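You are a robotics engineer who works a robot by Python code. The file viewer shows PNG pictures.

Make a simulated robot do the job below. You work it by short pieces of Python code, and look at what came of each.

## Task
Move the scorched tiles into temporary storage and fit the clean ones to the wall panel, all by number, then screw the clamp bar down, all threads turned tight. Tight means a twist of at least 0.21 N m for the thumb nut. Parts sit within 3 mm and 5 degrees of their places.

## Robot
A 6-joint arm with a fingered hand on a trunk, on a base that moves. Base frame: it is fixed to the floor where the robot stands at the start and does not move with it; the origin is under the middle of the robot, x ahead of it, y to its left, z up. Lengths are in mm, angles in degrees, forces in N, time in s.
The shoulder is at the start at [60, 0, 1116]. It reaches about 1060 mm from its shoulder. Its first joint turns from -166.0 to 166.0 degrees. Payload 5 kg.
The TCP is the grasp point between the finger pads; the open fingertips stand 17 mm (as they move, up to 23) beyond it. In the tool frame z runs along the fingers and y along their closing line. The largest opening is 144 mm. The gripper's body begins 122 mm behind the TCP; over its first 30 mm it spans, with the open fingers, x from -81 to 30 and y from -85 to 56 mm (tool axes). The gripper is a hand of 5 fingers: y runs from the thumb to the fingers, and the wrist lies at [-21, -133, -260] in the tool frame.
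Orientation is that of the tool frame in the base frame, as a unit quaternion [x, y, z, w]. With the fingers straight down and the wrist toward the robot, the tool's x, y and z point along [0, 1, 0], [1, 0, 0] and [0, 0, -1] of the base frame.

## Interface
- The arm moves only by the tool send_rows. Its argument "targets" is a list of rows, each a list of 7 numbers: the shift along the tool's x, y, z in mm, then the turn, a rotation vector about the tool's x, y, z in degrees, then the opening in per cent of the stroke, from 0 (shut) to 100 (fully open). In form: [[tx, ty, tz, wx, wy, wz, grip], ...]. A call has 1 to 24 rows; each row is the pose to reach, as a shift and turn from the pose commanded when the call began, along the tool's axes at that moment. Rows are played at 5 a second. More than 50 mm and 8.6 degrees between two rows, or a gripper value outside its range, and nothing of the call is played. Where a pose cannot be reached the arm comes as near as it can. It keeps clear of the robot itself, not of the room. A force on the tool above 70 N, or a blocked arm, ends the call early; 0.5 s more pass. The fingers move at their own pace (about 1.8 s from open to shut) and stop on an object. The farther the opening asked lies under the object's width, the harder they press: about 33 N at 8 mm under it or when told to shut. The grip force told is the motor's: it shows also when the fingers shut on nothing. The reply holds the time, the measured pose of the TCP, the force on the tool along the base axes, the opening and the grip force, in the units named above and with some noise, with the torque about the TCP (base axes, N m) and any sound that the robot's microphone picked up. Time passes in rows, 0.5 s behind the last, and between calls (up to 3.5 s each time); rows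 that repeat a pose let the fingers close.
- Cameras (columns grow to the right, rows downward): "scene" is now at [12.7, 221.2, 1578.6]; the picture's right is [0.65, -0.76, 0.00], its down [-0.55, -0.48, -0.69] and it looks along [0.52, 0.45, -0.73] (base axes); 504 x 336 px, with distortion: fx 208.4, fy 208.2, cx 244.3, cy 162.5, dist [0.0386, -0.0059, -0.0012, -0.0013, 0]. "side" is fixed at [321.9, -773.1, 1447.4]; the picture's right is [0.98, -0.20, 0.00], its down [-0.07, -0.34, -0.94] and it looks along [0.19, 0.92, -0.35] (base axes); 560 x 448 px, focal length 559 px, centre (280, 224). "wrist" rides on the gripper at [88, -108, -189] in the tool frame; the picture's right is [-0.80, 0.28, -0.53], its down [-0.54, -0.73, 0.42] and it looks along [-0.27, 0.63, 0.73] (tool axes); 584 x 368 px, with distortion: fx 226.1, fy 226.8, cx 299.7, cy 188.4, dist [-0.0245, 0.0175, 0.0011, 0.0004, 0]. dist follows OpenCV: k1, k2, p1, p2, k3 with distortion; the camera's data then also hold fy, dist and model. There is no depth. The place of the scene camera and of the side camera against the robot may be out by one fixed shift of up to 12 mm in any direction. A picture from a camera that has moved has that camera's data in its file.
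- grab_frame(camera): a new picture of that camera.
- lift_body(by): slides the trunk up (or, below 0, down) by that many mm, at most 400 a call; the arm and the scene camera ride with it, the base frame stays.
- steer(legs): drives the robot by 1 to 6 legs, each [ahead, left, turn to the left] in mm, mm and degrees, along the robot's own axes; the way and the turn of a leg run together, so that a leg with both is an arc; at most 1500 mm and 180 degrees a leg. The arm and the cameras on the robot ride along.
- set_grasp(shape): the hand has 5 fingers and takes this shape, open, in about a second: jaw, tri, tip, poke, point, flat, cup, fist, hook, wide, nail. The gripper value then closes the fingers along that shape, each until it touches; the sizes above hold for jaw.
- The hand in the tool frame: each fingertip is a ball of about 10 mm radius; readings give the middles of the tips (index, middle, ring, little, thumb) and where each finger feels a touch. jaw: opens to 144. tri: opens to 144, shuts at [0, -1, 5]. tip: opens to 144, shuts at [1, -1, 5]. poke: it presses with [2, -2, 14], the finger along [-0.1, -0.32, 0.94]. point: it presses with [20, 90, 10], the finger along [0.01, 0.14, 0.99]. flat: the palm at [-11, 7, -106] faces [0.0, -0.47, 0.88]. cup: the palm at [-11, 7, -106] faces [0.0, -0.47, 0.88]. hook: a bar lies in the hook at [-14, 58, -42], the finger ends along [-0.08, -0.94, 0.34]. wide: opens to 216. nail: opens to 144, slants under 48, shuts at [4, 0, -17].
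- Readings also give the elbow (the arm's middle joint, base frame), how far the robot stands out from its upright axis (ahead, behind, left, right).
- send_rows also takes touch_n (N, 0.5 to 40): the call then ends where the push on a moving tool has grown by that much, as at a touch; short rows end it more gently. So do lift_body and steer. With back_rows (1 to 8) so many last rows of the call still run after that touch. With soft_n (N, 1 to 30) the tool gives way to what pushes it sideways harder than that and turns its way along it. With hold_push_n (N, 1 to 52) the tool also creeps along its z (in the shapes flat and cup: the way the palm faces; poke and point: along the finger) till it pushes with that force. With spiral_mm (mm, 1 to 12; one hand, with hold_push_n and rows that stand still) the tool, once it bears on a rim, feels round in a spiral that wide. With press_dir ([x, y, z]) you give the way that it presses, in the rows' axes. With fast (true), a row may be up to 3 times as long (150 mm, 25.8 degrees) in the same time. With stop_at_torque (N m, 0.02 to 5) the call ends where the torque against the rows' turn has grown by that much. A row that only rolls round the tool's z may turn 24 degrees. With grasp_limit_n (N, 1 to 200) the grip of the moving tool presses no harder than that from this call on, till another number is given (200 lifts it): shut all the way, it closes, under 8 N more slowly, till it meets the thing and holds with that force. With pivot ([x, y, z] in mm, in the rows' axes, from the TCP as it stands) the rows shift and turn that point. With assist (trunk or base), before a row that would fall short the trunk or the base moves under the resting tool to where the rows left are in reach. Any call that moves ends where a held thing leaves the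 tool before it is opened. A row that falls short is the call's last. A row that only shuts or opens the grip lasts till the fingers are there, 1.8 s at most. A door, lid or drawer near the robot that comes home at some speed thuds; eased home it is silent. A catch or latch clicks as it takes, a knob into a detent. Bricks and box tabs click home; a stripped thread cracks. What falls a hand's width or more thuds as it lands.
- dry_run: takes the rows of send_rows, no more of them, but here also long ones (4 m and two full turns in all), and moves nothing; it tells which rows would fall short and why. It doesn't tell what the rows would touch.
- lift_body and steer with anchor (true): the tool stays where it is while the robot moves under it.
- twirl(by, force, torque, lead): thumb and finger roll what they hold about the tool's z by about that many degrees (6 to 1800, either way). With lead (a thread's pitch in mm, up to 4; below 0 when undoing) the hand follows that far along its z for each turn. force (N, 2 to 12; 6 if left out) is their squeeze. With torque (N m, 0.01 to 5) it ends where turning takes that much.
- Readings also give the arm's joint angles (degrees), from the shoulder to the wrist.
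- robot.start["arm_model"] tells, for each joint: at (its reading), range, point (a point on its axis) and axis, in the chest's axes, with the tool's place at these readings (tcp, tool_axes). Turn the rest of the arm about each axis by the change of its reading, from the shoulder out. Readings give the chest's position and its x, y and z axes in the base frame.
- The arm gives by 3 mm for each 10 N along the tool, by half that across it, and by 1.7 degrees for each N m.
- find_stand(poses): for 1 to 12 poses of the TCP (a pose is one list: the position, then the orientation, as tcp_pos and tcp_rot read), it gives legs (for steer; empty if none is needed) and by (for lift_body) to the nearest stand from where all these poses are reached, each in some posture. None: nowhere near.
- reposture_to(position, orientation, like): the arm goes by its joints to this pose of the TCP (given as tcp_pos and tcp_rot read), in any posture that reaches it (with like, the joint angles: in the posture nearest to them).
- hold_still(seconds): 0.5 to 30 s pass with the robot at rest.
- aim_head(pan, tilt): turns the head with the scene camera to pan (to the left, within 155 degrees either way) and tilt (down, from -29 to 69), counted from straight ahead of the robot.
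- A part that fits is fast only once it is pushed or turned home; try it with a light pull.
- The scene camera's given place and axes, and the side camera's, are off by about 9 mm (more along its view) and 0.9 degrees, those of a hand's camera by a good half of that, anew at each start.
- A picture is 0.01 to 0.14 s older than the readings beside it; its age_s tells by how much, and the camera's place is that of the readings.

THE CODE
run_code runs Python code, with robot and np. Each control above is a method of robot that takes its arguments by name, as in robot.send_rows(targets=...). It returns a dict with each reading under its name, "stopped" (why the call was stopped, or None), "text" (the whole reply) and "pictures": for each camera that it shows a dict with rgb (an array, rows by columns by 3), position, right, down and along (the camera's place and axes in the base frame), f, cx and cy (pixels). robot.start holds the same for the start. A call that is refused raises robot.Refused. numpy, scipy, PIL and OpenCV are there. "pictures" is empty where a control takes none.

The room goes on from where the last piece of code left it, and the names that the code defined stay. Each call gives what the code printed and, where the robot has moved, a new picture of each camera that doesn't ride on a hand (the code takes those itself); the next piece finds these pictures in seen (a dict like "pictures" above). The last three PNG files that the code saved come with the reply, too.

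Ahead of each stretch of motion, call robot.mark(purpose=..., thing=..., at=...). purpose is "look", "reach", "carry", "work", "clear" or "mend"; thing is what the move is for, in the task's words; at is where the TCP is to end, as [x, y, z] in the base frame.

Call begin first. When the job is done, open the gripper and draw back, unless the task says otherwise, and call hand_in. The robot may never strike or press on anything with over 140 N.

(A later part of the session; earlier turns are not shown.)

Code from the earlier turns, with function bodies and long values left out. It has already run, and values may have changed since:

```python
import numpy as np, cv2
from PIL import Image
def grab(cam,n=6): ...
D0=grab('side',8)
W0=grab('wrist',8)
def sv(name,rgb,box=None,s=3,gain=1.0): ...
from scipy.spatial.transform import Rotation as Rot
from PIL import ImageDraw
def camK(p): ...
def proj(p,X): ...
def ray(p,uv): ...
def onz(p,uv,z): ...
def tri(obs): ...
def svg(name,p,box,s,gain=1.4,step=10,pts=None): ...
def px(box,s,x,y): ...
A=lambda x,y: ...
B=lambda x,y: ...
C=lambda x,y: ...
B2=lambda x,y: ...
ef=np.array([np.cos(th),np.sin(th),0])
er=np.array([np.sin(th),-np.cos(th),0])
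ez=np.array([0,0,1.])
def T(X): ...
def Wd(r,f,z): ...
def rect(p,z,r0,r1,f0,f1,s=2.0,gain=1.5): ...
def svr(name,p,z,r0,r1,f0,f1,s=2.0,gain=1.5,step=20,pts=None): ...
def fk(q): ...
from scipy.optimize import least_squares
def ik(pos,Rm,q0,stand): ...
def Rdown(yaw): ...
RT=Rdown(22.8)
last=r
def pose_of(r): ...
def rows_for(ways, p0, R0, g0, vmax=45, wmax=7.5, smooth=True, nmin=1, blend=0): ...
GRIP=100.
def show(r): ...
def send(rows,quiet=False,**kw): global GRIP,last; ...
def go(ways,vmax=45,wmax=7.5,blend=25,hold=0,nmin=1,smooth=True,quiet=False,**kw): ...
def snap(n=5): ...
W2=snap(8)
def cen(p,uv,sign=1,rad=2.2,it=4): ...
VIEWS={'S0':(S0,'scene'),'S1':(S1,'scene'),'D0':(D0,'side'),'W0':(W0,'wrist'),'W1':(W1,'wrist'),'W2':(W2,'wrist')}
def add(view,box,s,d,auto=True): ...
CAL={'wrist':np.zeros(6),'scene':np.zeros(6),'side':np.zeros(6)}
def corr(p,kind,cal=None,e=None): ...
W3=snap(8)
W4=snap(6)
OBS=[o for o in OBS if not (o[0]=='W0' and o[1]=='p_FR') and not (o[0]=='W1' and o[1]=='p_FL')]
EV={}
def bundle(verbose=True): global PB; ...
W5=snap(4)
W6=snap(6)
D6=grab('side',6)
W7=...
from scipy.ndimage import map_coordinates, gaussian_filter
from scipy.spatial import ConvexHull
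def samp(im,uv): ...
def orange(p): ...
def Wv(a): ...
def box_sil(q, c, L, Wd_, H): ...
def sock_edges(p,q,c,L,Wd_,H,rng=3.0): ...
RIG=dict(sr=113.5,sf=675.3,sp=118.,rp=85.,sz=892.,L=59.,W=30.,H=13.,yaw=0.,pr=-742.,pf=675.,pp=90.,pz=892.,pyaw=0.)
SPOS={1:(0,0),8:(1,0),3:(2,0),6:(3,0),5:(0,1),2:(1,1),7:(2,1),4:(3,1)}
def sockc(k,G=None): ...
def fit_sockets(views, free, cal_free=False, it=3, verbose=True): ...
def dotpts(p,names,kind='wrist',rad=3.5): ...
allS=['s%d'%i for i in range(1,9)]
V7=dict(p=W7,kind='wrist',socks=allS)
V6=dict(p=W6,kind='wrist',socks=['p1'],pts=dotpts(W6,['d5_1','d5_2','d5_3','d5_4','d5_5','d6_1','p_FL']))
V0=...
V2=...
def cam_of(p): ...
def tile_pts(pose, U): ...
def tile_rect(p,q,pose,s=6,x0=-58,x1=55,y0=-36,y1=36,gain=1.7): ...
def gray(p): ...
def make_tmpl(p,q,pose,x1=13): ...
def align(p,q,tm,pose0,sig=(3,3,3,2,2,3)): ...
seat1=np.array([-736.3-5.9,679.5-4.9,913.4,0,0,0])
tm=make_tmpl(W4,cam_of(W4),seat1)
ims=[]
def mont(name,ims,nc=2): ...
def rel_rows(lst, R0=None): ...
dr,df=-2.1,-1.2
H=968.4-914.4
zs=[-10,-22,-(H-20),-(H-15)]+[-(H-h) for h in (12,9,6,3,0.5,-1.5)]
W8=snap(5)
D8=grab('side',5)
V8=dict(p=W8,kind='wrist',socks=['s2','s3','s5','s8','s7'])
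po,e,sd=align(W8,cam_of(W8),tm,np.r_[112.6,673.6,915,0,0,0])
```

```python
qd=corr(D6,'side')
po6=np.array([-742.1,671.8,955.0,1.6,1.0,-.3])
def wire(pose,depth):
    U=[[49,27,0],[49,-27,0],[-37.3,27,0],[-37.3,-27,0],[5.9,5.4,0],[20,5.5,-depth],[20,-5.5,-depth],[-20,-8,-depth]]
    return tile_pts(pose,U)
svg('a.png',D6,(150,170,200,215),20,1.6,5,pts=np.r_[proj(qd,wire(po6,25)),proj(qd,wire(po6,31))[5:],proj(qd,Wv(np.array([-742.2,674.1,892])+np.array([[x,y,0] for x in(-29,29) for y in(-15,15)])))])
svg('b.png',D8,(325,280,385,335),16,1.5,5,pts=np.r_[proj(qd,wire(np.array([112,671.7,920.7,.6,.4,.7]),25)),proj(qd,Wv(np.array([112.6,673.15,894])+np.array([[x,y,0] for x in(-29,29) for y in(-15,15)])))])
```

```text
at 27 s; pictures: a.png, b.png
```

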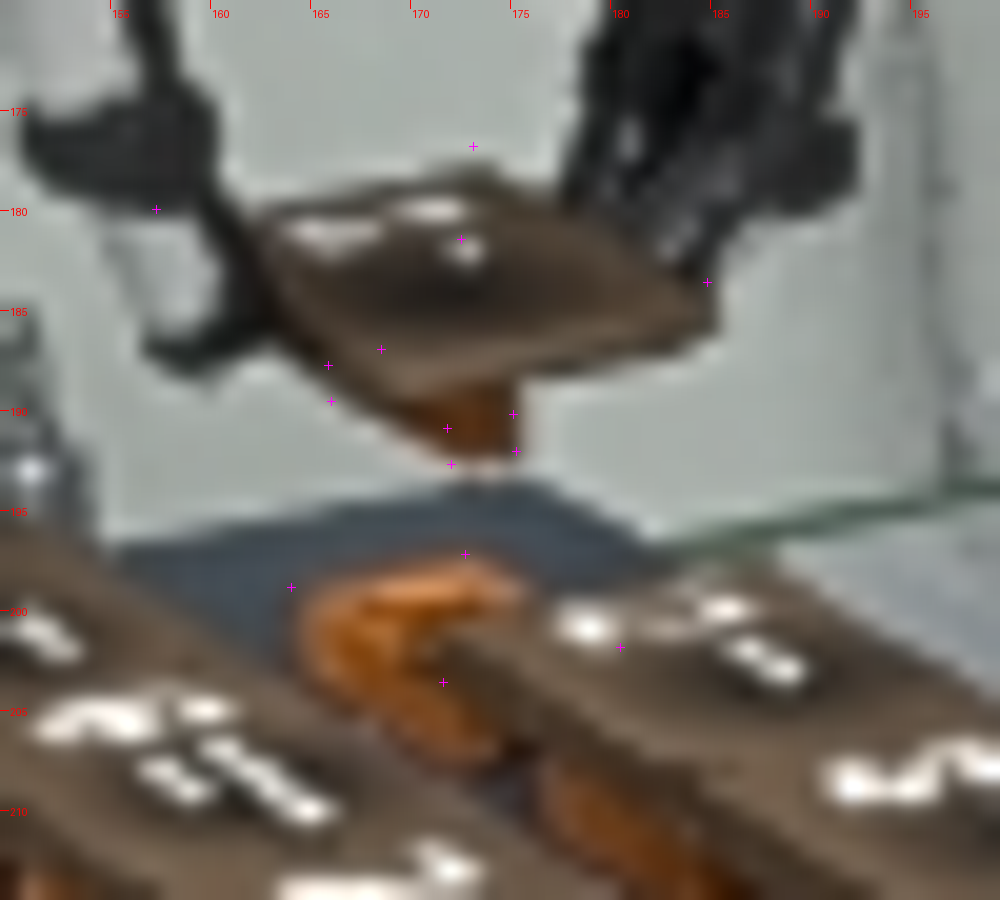

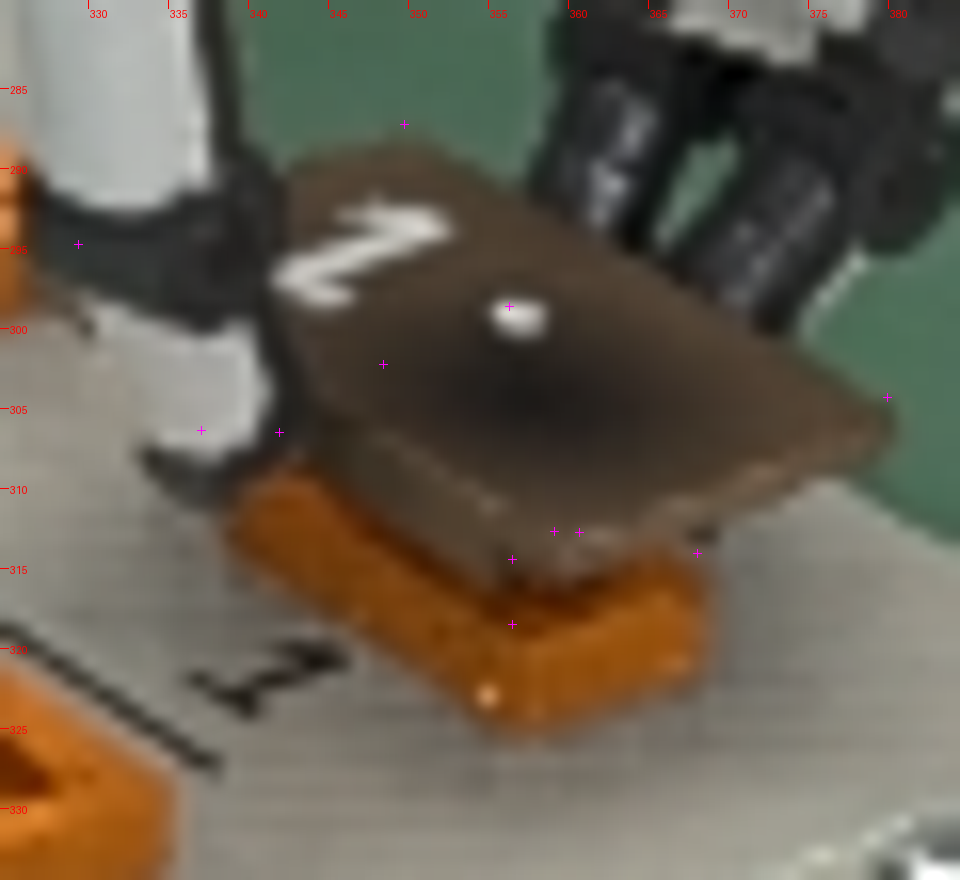

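```python
robot.mark(purpose='work',thing='scorched tile 1 into storage socket 1',at=list(Wd(112,675,912)))
r=send(rel_rows([(0.6,1.3,0,25),(0.6,1.3,-2,25),(0.6,1.3,-4,25),(0.6,1.3,-6,25),(0.6,1.3,-7.5,25),(0.6,1.3,-9,25)]),touch_n=6)
W9=snap(5); D9=grab('side',5)
V9=dict(p=W9,kind='wrist',socks=['s2','s3','s5','s8','s7']); fit_sockets([V9],[])
po,e,sd=align(W9,cam_of(W9),tm,np.r_[112.6,673.6,915,0,0,0]); print(np.round(po,2).tolist(),e)
svg('b.png',D9,(290,240,410,350),8,1.5)
```

```text
t 28.5 T [112.6 677.6 916.8] rot [-0.29, 0.22, -0.12] F [ 1.  -0.1 -0.4] M [-0.0, -0.06, -0.01] w 50.3 gf 16.2 stop stopped in row 5: the force on the tool changed by as much as was asked; the commanded pose now lies on the row's line, as far along as the tool got
    ['touch: [[13.3, 28.0, 6.2], [-13.2, 27.6, 5.3], -, -, [-0.1, -27.7, 4.0]]', "joints allow a turn about the tool's z of: [30.0, -70.0]", "stopped in row 5: the force on the tool changed by as much as was asked; the commanded pose now lies on the row's line, as far along as the tool got"]
  ev [ 0.6 -1.  -1. ] [-0.13, 0.04, 0.04] {'s2': 112, 's3': 80, 's5': 53, 's8': 69} 0
  rms 0.42
[112.96, 673.44, 918.54, 0.25, -0.6, -0.12] 0.09968597547484422
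at 28 s; pictures: scene, side, b.png
```

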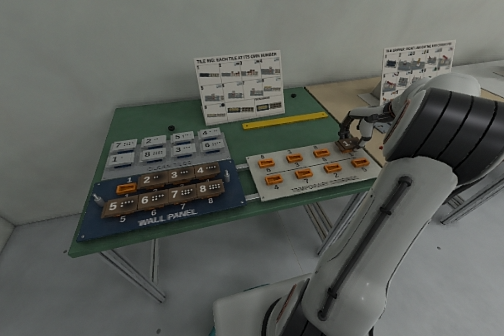

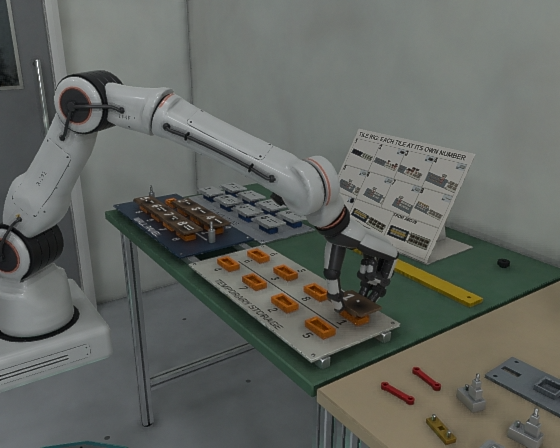

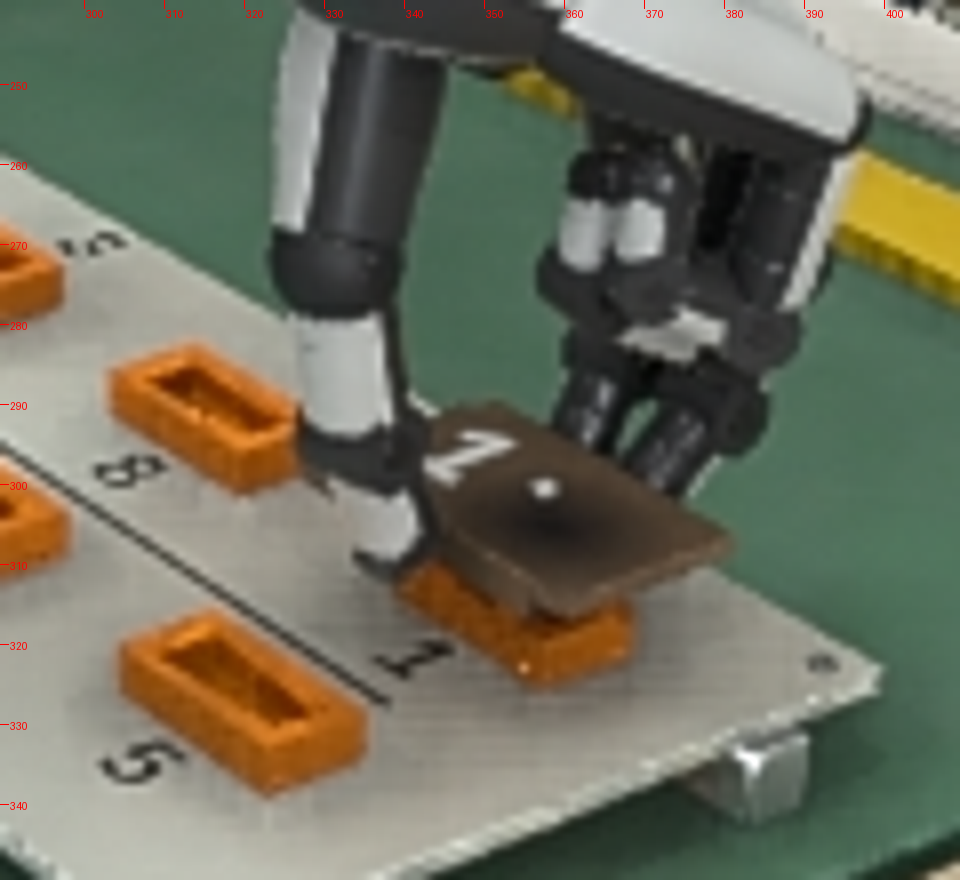

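```python
def sockwire(c,L=58,W=30,H=11.5): return Wv(np.array(c)+np.array([[x*L,y*W,z*H] for z in (0,-1) for x,y in ((-.5,-.5),(.5,-.5),(.5,.5),(-.5,.5))]))
def drawwire(name,p,q,box,s,polys,gain=1.7):
    im=Image.fromarray(np.clip(np.asarray(p['rgb'])*gain,0,255).astype(np.uint8)).crop(box); im=im.resize((im.width*s,im.height*s),Image.BICUBIC); d=ImageDraw.Draw(im)
    for P_ in polys:
        uv=(proj(q,P_)-np.array(box[:2])+.5)*s; d.line([tuple(x) for x in uv],fill=(255,0,255))
    if name: im.save(name)
    return im
def sockpolys(c):
    w=sockwire(c); return [w[[0,1,2,3,0]],w[[4,5,6]],w[[0,4]],w[[1,5]],w[[2,6]]]
def tilepolys(pose): return [tile_pts(pose,[[49,27,0],[49,-27,0],[-37.3,-27,0],[-37.3,27,0],[49,27,0]])]
polys=[]
for k in ('p6','p7','p8','p3','p4'):
    c=sockc(k); polys+=sockpolys(c)+tilepolys(np.r_[c[:2],913.4,0,0,0])
drawwire('a.png',W0,cam_of(W0),(40,40,220,140),7,polys)
drawwire('b.png',D0,corr(D0,'side'),(155,205,235,250),16,polys)
Vs=dict(p=D9,kind='side',socks=allS,sig=np.array([5,5,5,.2,.2,.2])); fit_sockets([Vs],[])
qd=corr(D9,'side',e=Vs['ev'])
drawwire('c.png',D9,qd,(300,280,390,345),14,sockpolys(sockc('s1'))+sockpolys(sockc('s5'))+tilepolys(np.r_[112.96,672.9,918.5,0,0,0]))
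```

```text
ev [-6.3  2.8 -1.4] [-0.03, 0.01, 0.17] {'s1': 9, 's2': 15, 's3': 12, 's4': 10, 's5': 20, 's6': 10, 's7': 12, 's8': 12} 0
  rms 0.35
at 28 s; pictures: a.png, b.png, c.png
```

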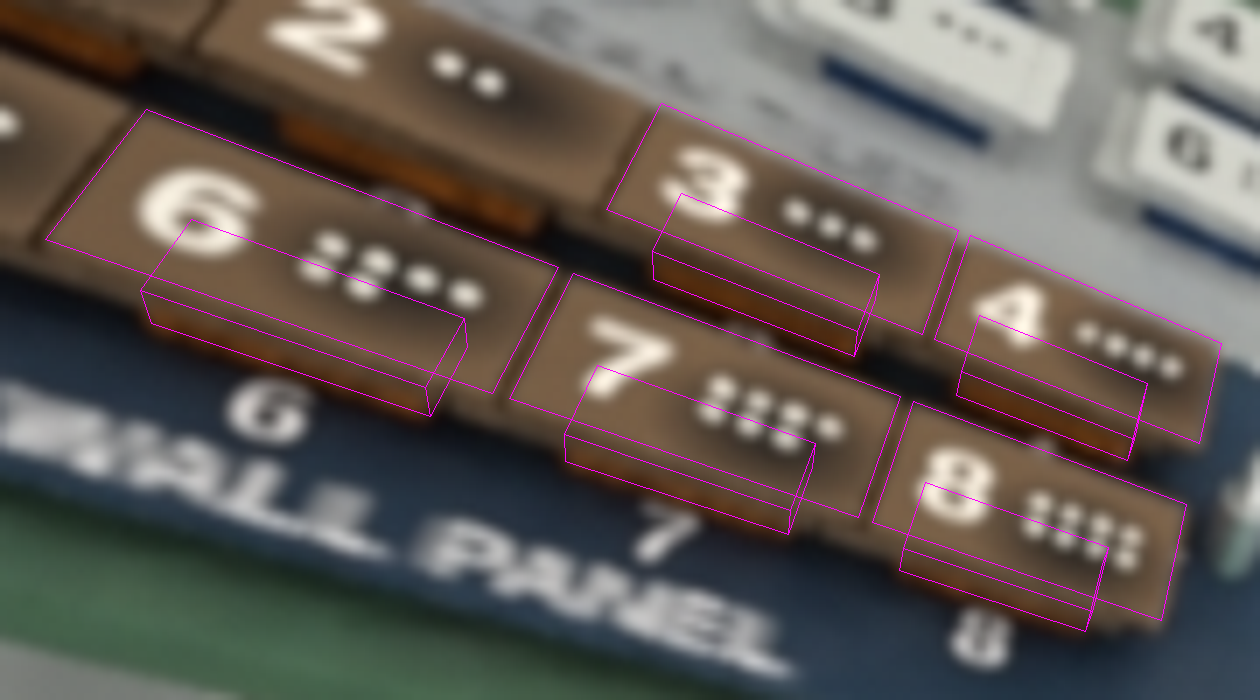

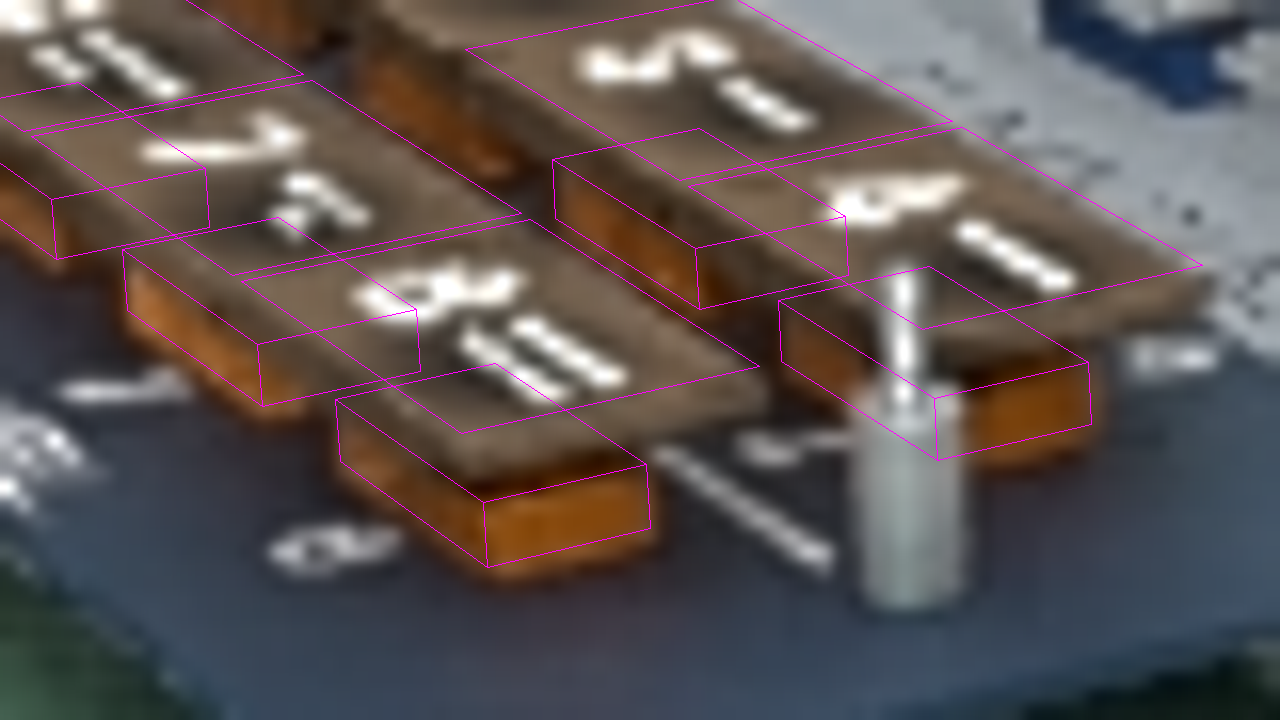

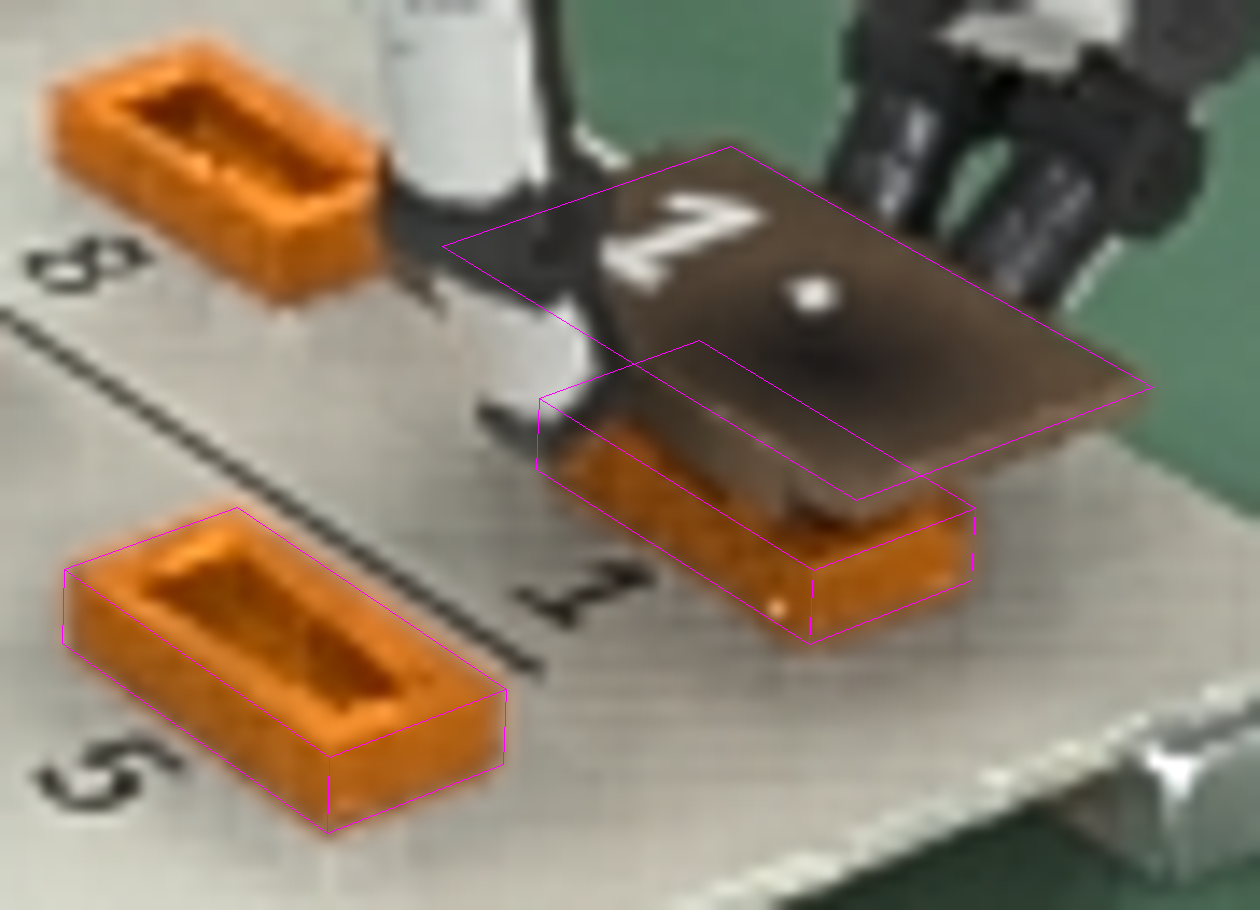

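```python
r=send([[0,0,0,0,0,0,25]]*6,hold_push_n=12,soft_n=2)
W10=snap(5); D10=grab('side',5)
V10=dict(p=W10,kind='wrist',socks=['s2','s3','s5','s8','s7']); fit_sockets([V10],[])
po,e,sd=align(W10,cam_of(W10),tm,np.r_[112.6,673.6,915,0,0,0]); print(np.round(po,2).tolist(),e)
drawwire('c.png',D10,qd,(300,280,390,345),14,sockpolys(sockc('s1'))+sockpolys(sockc('s5'))+tilepolys(po+[0,-.5,0,0,0,0]))
```

```text
t 29.9 T [113.5 677.1 911.2] rot [-0.06, 0.1, -0.12] F [ 1.6 -0.3 12.6] M [-0.1, 0.01, 0.04] w 51.1 gf 16.5 stop None
    ['mean force: [0.16, -1.7, 7.17]', 'touch: [[13.8, 28.4, 6.4], [-13.1, 28.8, 6.0], -, -, [0.7, -26.8, 4.2]]', "joints allow a turn about the tool's z of: [30.0, -70.0]"]
  ev [-0.3 -1.6 -1.4] [-0.11, 0.19, 0.07] {'s2': 115, 's3': 79, 's5': 50, 's8': 70} 0
  rms 0.44
[112.96, 673.89, 913.43, -0.3, -0.09, 0.15] 0.09427995220464963
at 30 s; pictures: scene, side, c.png
```

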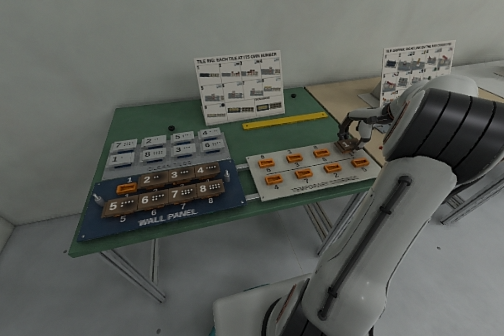

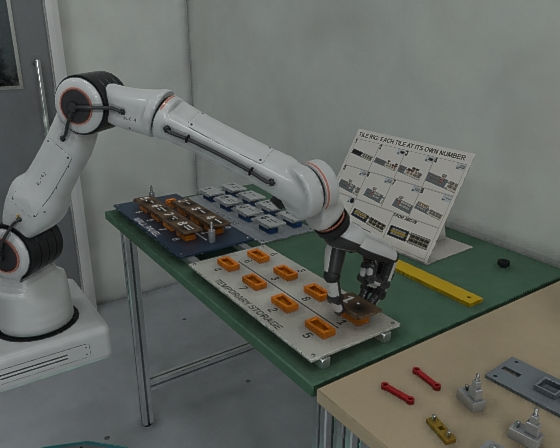

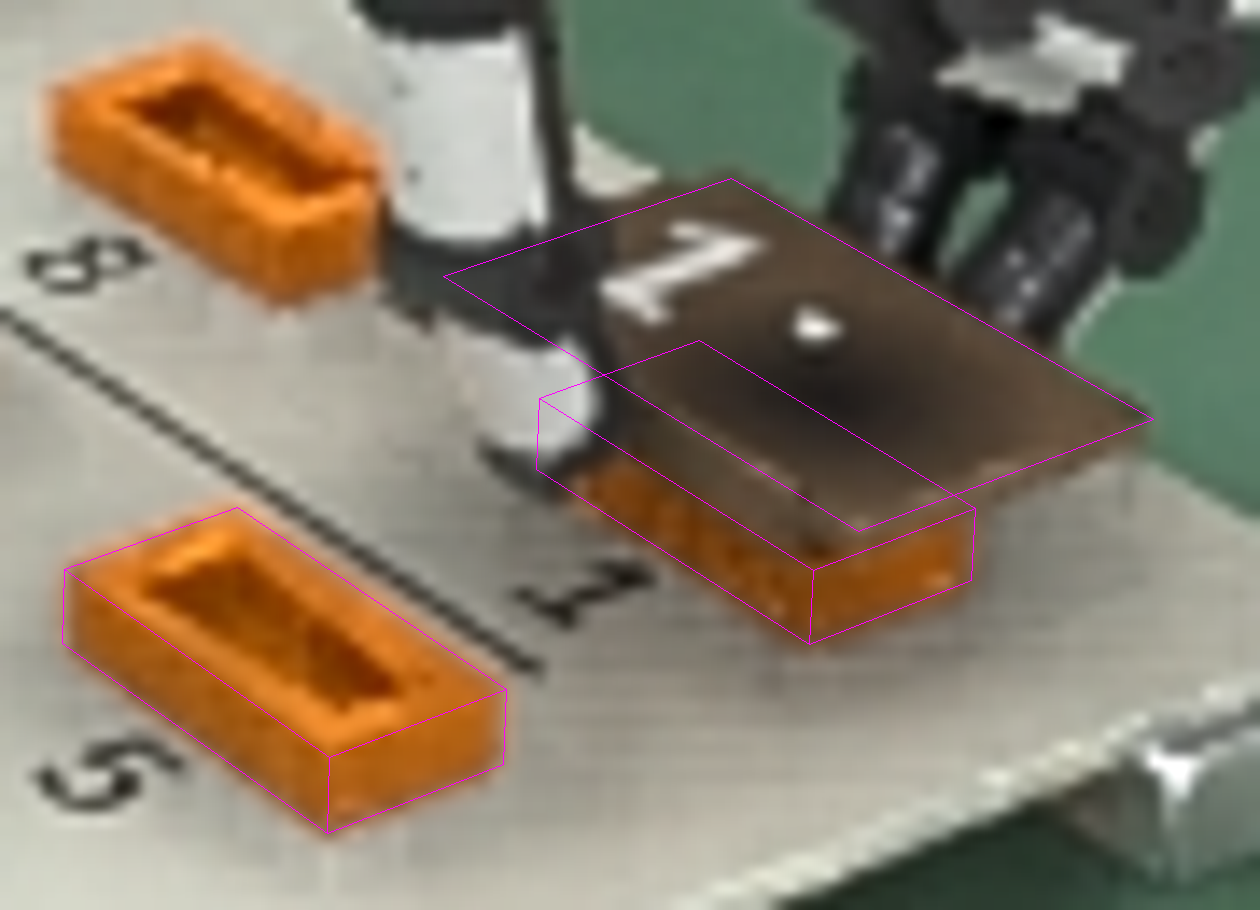

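```python
import re,json
def dry_tips(rows):
    d=robot.dry_run(targets=[[float(x) for x in r_] for r_ in rows]); m=re.search(r'base frame\): (\[\[.*\]\])',d['text'])
    return (np.array(json.loads(m.group(1))) if m else None),d
tp=np.array(last['fingertips']); p0,R0=pose_of(last)
for row in ([0,0,0],[800,0,0],[0,0,-200],[0,-100,0],[0,1000,0],[0,0,1500],[2000,0,0]):
    t,d=dry_tips([row+[0,0,0,25]]); print(row,d['text'].split('\n')[0][:150],None if t is None else T((t-tp@R0.T).mean(0)-p0-R0@np.array(row)))
print(d.keys(),T(p0))
```

```text
[0, 0, 0] every row is in reach [-0.8 -0.6 -7.4]
[800, 0, 0] every row is in reach [-0.8 -2.6 -5.7]
[0, 0, -200] every row is in reach [-0.3 -0.5 -7.4]
[0, -100, 0] every row is in reach [-0.6 -0.4 -7.5]
[0, 1000, 0] would fall short: row 1 (row 1: the arm is stretched; short by 782.0 mm and 0.0 degrees; no clear posture reaches the last pose from here; with assist [-3.4 -0.6 -8.3]
[0, 0, 1500] would fall short: row 1 (row 1: joint 2 at its end (1 is at the shoulder); short by 847.0 mm and 0.0 degrees; no clear posture reaches the last pose f [-4.3 -2.  -7.4]
Traceback (most recent call last):
  File "code28", line 8, in <module>
    t,d=dry_tips([row+[0,0,0,25]]); print(row,d['text'].split('\n')[0][:150],None if t is None else T((t-tp@R0.T).mean(0)-p0-R0@np.array(row)))
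        ~~~~~~~~^^^^^^^^^^^^^^^^^^
  File "code28", line 4, in dry_tips
    d=robot.dry_run(targets=[[float(x) for x in r_] for r_ in rows]); m=re.search(r'base frame\): (\[\[.*\]\])',d['text'])
Refused: 2000.0 is not a number from -1500 to 1500
at 30 s; pictures: scene, side
```

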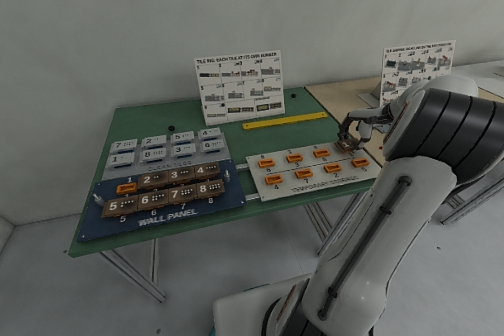

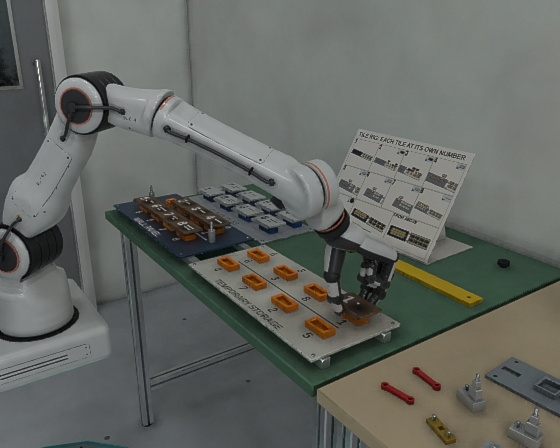

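```python
import time
def cmd_pose():
    tp=np.array(last['fingertips']); g=GRIP
    t0=dry_tips([[0,0,0,0,0,0,g]])[0]; tx=dry_tips([[1200,0,0,0,0,0,g]])[0]; tz=dry_tips([[0,0,1200,0,0,0,g]])[0]
    x=(tx-t0).mean(0); z=(tz-t0).mean(0); x/=np.linalg.norm(x); z/=np.linalg.norm(z)
    U,_,Vt=np.linalg.svd(np.c_[x,np.cross(z,x),z]); R=U@Vt
    return (t0-tp@R.T).mean(0),R
t_=time.time(); pc,Rc=cmd_pose(); print(time.time()-t_,T(pc),T(np.degrees(Rot.from_matrix(Rc@RT.T).as_rotvec())).round(2).tolist())
def go(ways,vmax=48,wmax=7.5,blend=25,hold=0,nmin=1,smooth=True,quiet=False,pre=None,cp=None,**kw):
    # ways are commanded poses; pre: rows (table-axis shift, grip) played first
    pc,Rc=cp or cmd_pose(); head=[]; g=GRIP; ps=pc
    for (d,g) in (pre or []):
        head.append(list(Rc.T@Wd(*d))+[0,0,0,g]); ps=pc+Wd(*d)
    rows=rows_for(ways,ps,Rc,g,vmax,wmax,smooth,nmin,blend); off=Rc.T@(ps-pc)
    rows=head+[list(np.array(r_[:3])+off)+r_[3:] for r_ in rows]; rows+=[rows[-1]]*hold
    assert len(rows)<=24,len(rows)
    d=robot.dry_run(targets=[[float(x) for x in r_] for r_ in rows])
    assert d['text'].startswith('every row'),d['text']
    return send(rows,quiet,**kw)
```

```text
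1.2779967784881592 [112.6 676.5 903.9] [-0.11, 0.23, 0.03]
at 30 s; pictures: scene, side
```

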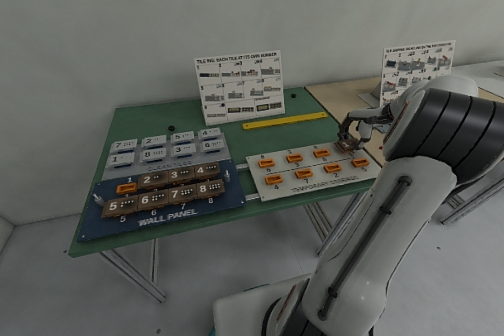

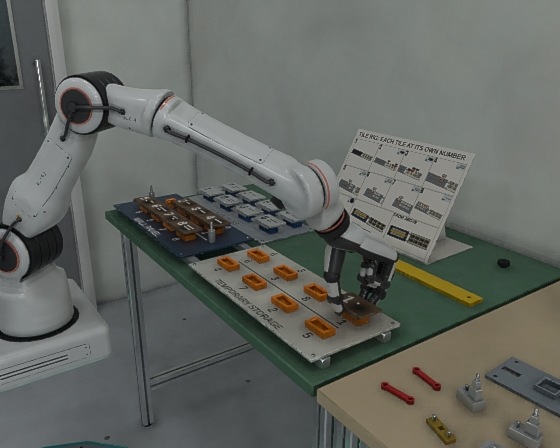

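```python
robot.mark(purpose='clear',thing='scorched tile 1',at=list(Wd(113,676,945)))
pc,Rc=cmd_pose()
r=send(rel_rows([(0,0,4,43),(0,0,5,43),(0,0,20,43),(0,0,42,43)],Rc))
W11=snap(4)
robot.mark(purpose='reach',thing='scorched tile 2',at=list(Wd(-652,674,912)))
r=go([(Wd(60,675,968),RT,43),(Wd(-600,674,968),RT,43),(Wd(-652,674,944),RT,43)],blend=30)
W12=snap(5)
V12=dict(p=W12,kind='wrist',socks=['p1'],pts=dotpts(W12,['d5_1','d5_2','d5_3','d5_4','d5_5','d6_1','d6_5','d6_6','d2_1','d2_2','p_FL'])); fit_sockets([V12],[])
svg('a.png',W12,(0,0,584,368),2,1.6,50,pts=[x[1] for x in V12['pts']])
svr('b.png',cam_of(W12),893,-830,-600,600,740,5,1.7,10)
```

```text
t 31.2 T [112.7 675.2 946. ] rot [-0.22, 0.13, -0.12] F [ 0.1 -0.2  0. ] M [-0.01, -0.01, 0.01] w 62.1 gf 0.0 stop None
    ["joints allow a turn about the tool's z of: [160.0, -60.0]"]
t 35.9 T [-651.9  675.6  942.3] rot [-0.22, 0.13, -0.12] F [-0.7 -0.1 -0.4] M [-0.01, -0.01, 0.0] w 62.2 gf 0.0 stop None
    ["joints allow a turn about the tool's z of: [110.0, -20.0]"]
  ev [ 0.6  0.5 -0.3] [0.32, -0.05, 0.04] {'p1': 58} 11
  rms 1.47
at 36 s; pictures: scene, side, a.png, b.png
```

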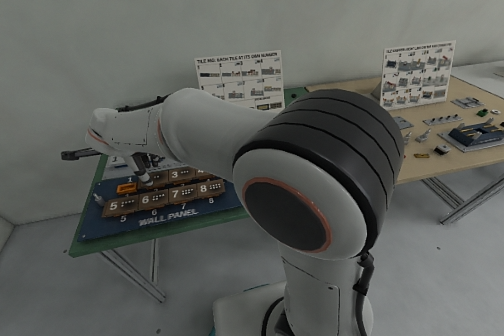

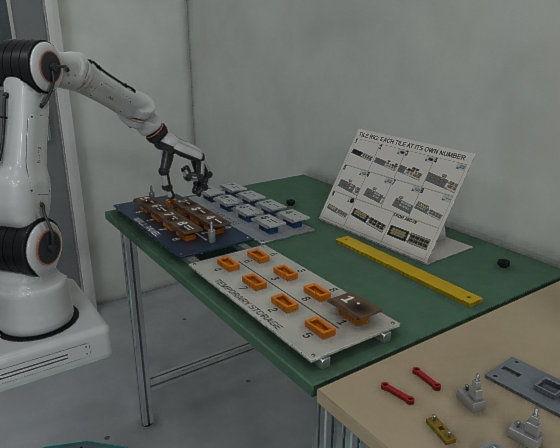

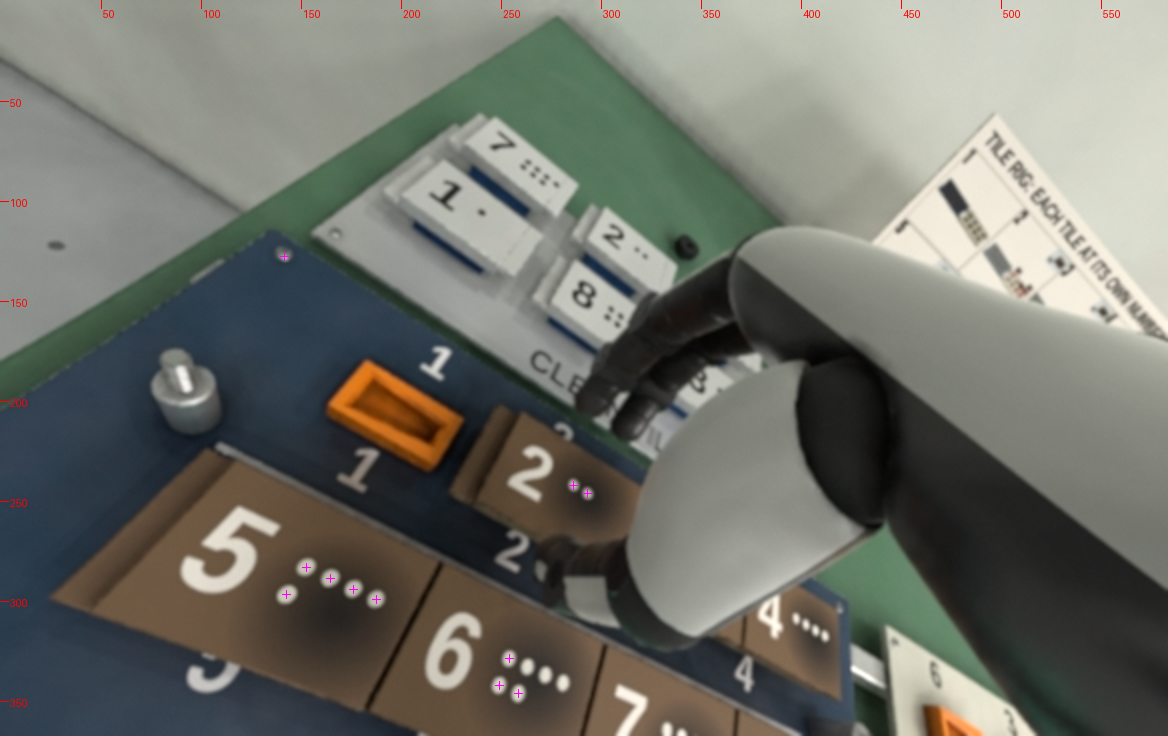

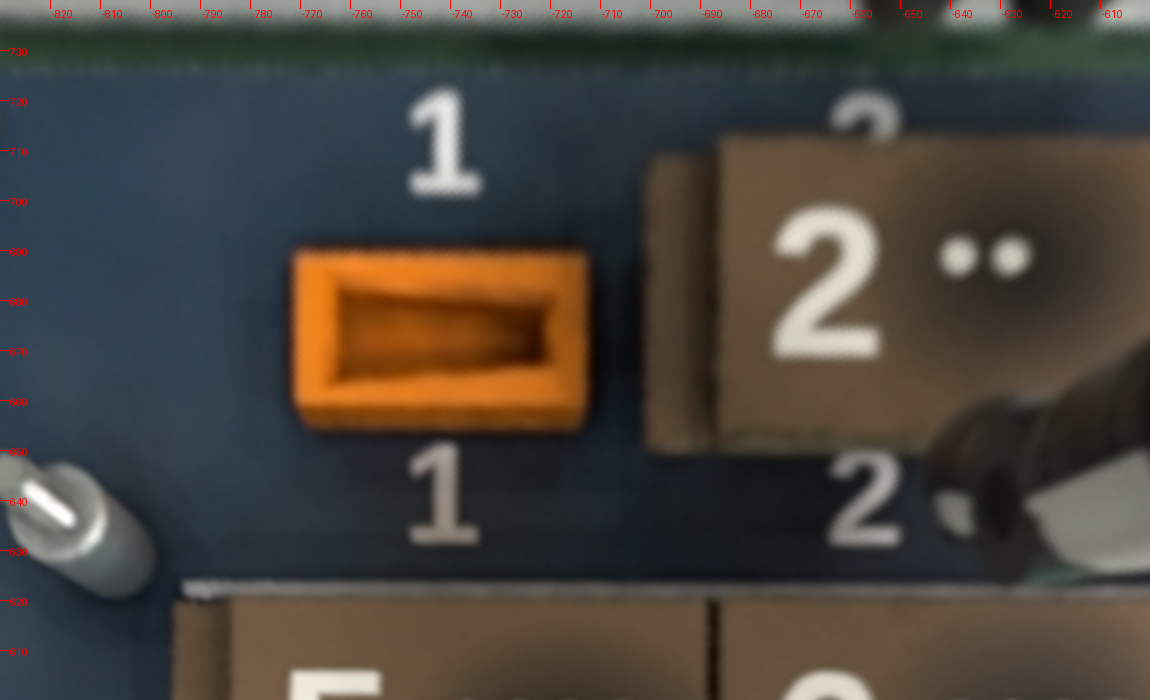

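```python
# joint fit: wrist calibration, rig grid, seated tiles' dots, free points
RIG.update(tz=913.4,dx=9.55,dy=10.0,Lp=58.5,Wp=30.6)
DOT=lambda k:np.array([5.9+((k-1)%4)*RIG['dx'],5.4-((k-1)//4)*RIG['dy'],0])
def cenw(p,q,X,sign=1,r_mm=2.6):
    # centroid of a dot, taken in the dot's own plane
    xx,yy=np.meshgrid(np.arange(-4.6,4.61,.4),np.arange(-4.6,4.61,.4)); c=T(X).copy(); g=np.asarray(p['rgb'],float).mean(2)*sign
    m=np.clip(4.6-np.hypot(xx,yy),0,1)
    for _ in range(10):
        a=samp(g,proj(q,Wv((c+np.stack([xx,yy,0*xx],-1)).reshape(-1,3)))).reshape(xx.shape)
        lo=np.percentile(a[m>0],25); hi=a[m>0].max(); w=np.clip(a-(lo+.35*(hi-lo)),0,None)*m
        if w.sum()<=0: return None,0,99
        d=np.array([(w*xx).sum(),(w*yy).sum(),0])/w.sum(); c+=d
    spread=np.sqrt((w*(xx**2+yy**2)).sum()/w.sum())
    return proj(q,Wv(c))[0],hi-lo,(np.linalg.norm(c-T(X)),spread)
HANDPOLY=np.array([(584,368),(584,160),(470,140),(400,108),(368,118),(322,143),(298,172),(282,198),(290,212),(303,212),(306,222),(322,226),(310,252),(285,256),(262,272),(266,300),(290,313),(312,324),(350,324),(440,268),(520,368)],np.float32)
HELDPOLY=np.array([(584,368),(584,160),(470,140),(400,108),(368,118),(322,143),(298,172),(284,196),(260,186),(230,238),(240,248),(268,262),(266,300),(290,313),(312,324),(350,324),(440,268),(520,368)],np.float32)
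def vis(uv,held=False,m=7):
    return m<uv[0]<584-m and m<uv[1]<368-m and cv2.pointPolygonTest(HELDPOLY if held else HANDPOLY,(float(uv[0]),float(uv[1])),True)<-4
TC={'b%d'%n:sockc('p%d'%n)[:2].copy() for n in range(1,9)}   # seated tile centres
def finddots(p,keys,held=False,z=None,tol=3.5):
    q=cam_of(p); out=[]
    for key in keys:
        n=int(key[1]); zz=(RIG['cz'] if key[0]=='c' else RIG['tz']) if z is None else z
        for k in range(1,n+1):
            X=Wv(np.r_[TC[key],zz]+DOT(k))
            if (X-q['position'])@q['along']<80 or np.linalg.norm(X-q['position'])>430: continue
            uv=proj(q,X)[0]
            if not vis(uv,held): continue
            u2,con,ds=cenw(p,q,X,-1 if key[0] in'cw' else 1)
            if u2 is not None and con>25 and ds[0]<tol and ds[1]<2.3: out.append((key,k,u2))
    return out
def joint(views,free,tiles,calfree=True,verbose=True):
    for it in range(2):
        E=[];Dd=[]
        for v in views:
            p=v['p']; q=cam_of(p); d={}
            for s in v['socks']:
                L,W_=(RIG['L'],RIG['W']) if s[0]=='s' else (RIG['Lp'],RIG['Wp'])
                o=sock_edges(p,q,sockc(s),L,W_,RIG['H'],3.5 if it==0 else 2.0)
                if len(o)>=5: d[s]=tuple(np.array(x) for x in zip(*o))
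            E.append(d); Dd.append(finddots(p,v.get('tiles',[]),v.get('held',False)))
        tl=[t for t in tiles if any(o[0]==t for d in Dd for o in d)]
        nf=len(free); n0=nf+2*len(tl); n1=n0+(6 if calfree else 0); cal0=CAL['wrist'].copy(); r0=np.array([RIG[k] for k in free]); t0=np.array([TC[t] for t in tl]).ravel()
        def res(x):
            G=dict(RIG); G.update(zip(free,x[:nf])); tc=dict(TC); tc.update(zip(tl,x[nf:n0].reshape(-1,2))); cal=x[n0:n1] if calfree else cal0; out=[]
            for j,v in enumerate(views):
                e=x[n1+6*j:n1+6*j+6]; q=corr(v['p'],'wrist',cal,e)
                for s,(u,n,m) in E[j].items():
                    L,W_=(G['L'],G['W']) if s[0]=='s' else (G['Lp'],G['Wp'])
                    out.append(((proj(q,Wv(sockc(s,G)+u*[L,W_,G['H']]))-m)*n).sum(1)/.5)
                if Dd[j]:
                    X=np.array([np.r_[tc[key],G['cz'] if key[0]=='c' else G['tz']]+[5.9+((k-1)%4)*G['dx'],5.4-((k-1)//4)*G['dy'],0] for key,k,_ in Dd[j]])
                    out.append(((proj(q,Wv(X))-np.array([o[2] for o in Dd[j]]))/.25).ravel())
                out.append(e/np.array([1.3,1.3,1.3,.13,.13,.13]))
            if calfree: out.append((cal-CAL0)/np.array([.3,.3,.3,.14,.14,.14]))
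            out.append((x[:nf]-r0)/20); out.append((x[nf:n0]-t0)/20)
            return np.concatenate(out)
        s=least_squares(res,np.r_[r0,t0,cal0 if calfree else [],np.concatenate([v['p'].get('ev',np.zeros(6)) for v in views])],loss='soft_l1')
        x=s.x; RIG.update(zip(free,x[:nf])); TC.update(zip(tl,x[nf:n0].reshape(-1,2).copy()))
        if calfree: CAL['wrist']=x[n0:n1].copy()
        for j,v in enumerate(views): v['p']['ev']=x[n1+6*j:n1+6*j+6].copy()
    if verbose:
        for j,v in enumerate(views):
            e=v['p']['ev']; print('  ev',T(camK(v['p'])[2].T@e[:3]),np.round(e[3:],2).tolist(),{k:len(x_[0]) for k,x_ in E[j].items()},len(Dd[j]))
        print('  rms',np.sqrt(np.mean(s.fun**2)).round(2),'max',np.abs(s.fun).max().round(1))
        sd=np.sqrt(np.diag(np.linalg.inv(s.jac.T@s.jac)))
        if nf: print({k:(round(float(RIG[k]),2),round(float(sd[i]),2)) for i,k in enumerate(free)})
        if tl: print({t:TC[t].round(1).tolist() for t in tl})
        if calfree: print(CAL['wrist'].round(2).tolist())
CAL0=CAL['wrist'].copy(); RIG['cz']=893.; RIG['pz']=893.; TC['t1']=sockc('s1')[:2]
W12['ev']=np.zeros(6)
B=lambda *a:['b%d'%i for i in a]
JV=[dict(p=W2,socks=['s6','s4','s3','s7'],tiles=B(1,5,6)),dict(p=W3,socks=[],tiles=B(1,2,3,4,5,6,7)),dict(p=W4,socks=[],tiles=B(1,3,4,5,6,7)),
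    dict(p=W6,socks=['p1'],tiles=B(3,4,5,6,7),held=True),dict(p=W7,socks=allS,held=True),dict(p=W8,socks=['s2','s3','s5','s8'],held=True),dict(p=W10,socks=['s2','s3','s5','s8'],held=True),
    dict(p=W11,socks=['s2','s3','s5','s8'],tiles=['t1']),dict(p=W12,socks=['p1','s6'],tiles=B(2,3,4,5,6,7))]
joint(JV,['sr','sf','sp','rp','sz','L','W','H','yaw','pr','pf','pz','Lp','Wp','tz','dx','dy'],B(1,2,3,4,5,6,7,8)+['t1'])
```

```text
ev [-0.4  0.6  0.3] [-0.04, 0.0, 0.03] {'s6': 10, 's4': 13, 's3': 9, 's7': 13} 5
  ev [ 0.6 -0.3  0.3] [-0.03, 0.02, 0.06] {} 9
  ev [-1.2  1.3  0.2] [-0.05, -0.04, 0.13] {} 11
  ev [ 0.2  0.1 -0.4] [0.09, -0.05, -0.07] {'p1': 13} 8
  ev [ 0.9 -0.3 -0.1] [-0.02, 0.02, -0.07] {'s1': 14, 's2': 89, 's3': 79, 's5': 47, 's8': 58} 0
  ev [ 0.3 -0.  -0.3] [-0.05, -0.03, 0.0] {'s2': 107, 's3': 83, 's5': 51, 's8': 66} 0
  ev [-0.4 -0.5 -0.5] [-0.03, 0.09, -0.01] {'s2': 114, 's3': 79, 's5': 49, 's8': 70} 0
  ev [-1.  -0.2 -0.5] [0.04, -0.02, -0.05] {'s2': 94, 's3': 83, 's5': 44, 's8': 61} 1
  ev [ 0.6 -0.3  1.4] [0.0, -0.05, 0.03] {'p1': 61, 's6': 10} 17
  rms 0.27 max 2.4
{'sr': (113.12, 0.92), 'sf': (675.23, 0.83), 'sp': (117.35, 0.37), 'rp': (84.67, 0.27), 'sz': (894.73, 0.88), 'L': (57.6, 0.2), 'W': (29.9, 0.11), 'H': (12.5, 0.14), 'yaw': (-0.03, 0.03), 'pr': (-742.59, 0.91), 'pf': (674.93, 1.5), 'pz': (895.77, 2.68), 'Lp': (58.46, 0.66), 'Wp': (30.8, 0.42), 'tz': (914.12, 1.83), 'dx': (9.52, 0.08), 'dy': (9.97, 0.11)}
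{'b1': [-742.5, 675.0], 'b2': [-652.5, 675.3], 'b3': [-562.4, 675.0], 'b4': [-472.2, 675.2], 'b5': [-742.5, 589.8], 'b6': [-652.5, 590.1], 't1': [113.1, 675.3]}
[3.54, 1.95, 8.2, -0.05, -0.09, 0.56]
at 36 s; pictures: none, as the robot has not moved
```

```python
RIG.update(pz=894.9,pr=-742.55,pf=675.1,rp=84.9,Lp=58.4,Wp=30.6)
for n in (7,8): TC['b%d'%n]=sockc('p%d'%n)[:2].copy()
def make_tmpl(p,q,pose,x1=20):
    xx,yy=np.meshgrid(np.arange(-33,x1,.7),np.arange(-16.5,20,.7)); U=np.stack([xx,yy,0*xx],-1).reshape(-1,3)
    return U,samp(gray(p),proj(q,tile_pts(pose,U))),xx.shape
tm=make_tmpl(W4,cam_of(W4),np.r_[TC['b1'],RIG['tz'],0,0,0])
print('seated',np.r_[TC['b1'],RIG['tz']]-T(cam_of(W4)['position']))
for w in (W6,W7,W8,W10):
    c=T(cam_of(w)['position']); po,e,sd=align(w,cam_of(w),tm,np.r_[c+[86,105,-193],0,0,0]); print(po[:3]-c,po[3:],po)
```

```text
seated [  82.3  104.  -180.4]
[  82.5  102.3 -181.7] [ 2.   0.9 -0.4] [-742.4  673.   955.4    2.     0.9   -0.4]
[  81.   101.1 -182.7] [ 0.9  0.2 -0.3] [115.4 676.1 968.7   0.9   0.2  -0.3]
[  81.4  101.2 -182.5] [0.7 0.3 0.4] [112.4 673.7 921.3   0.7   0.3   0.4]
[  81.8  102.1 -180.9] [ 0.2 -0.4 -0.2] [113.6 675.6 913.6   0.2  -0.4  -0.2]
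at 36 s; pictures: none, as the robot has not moved
```

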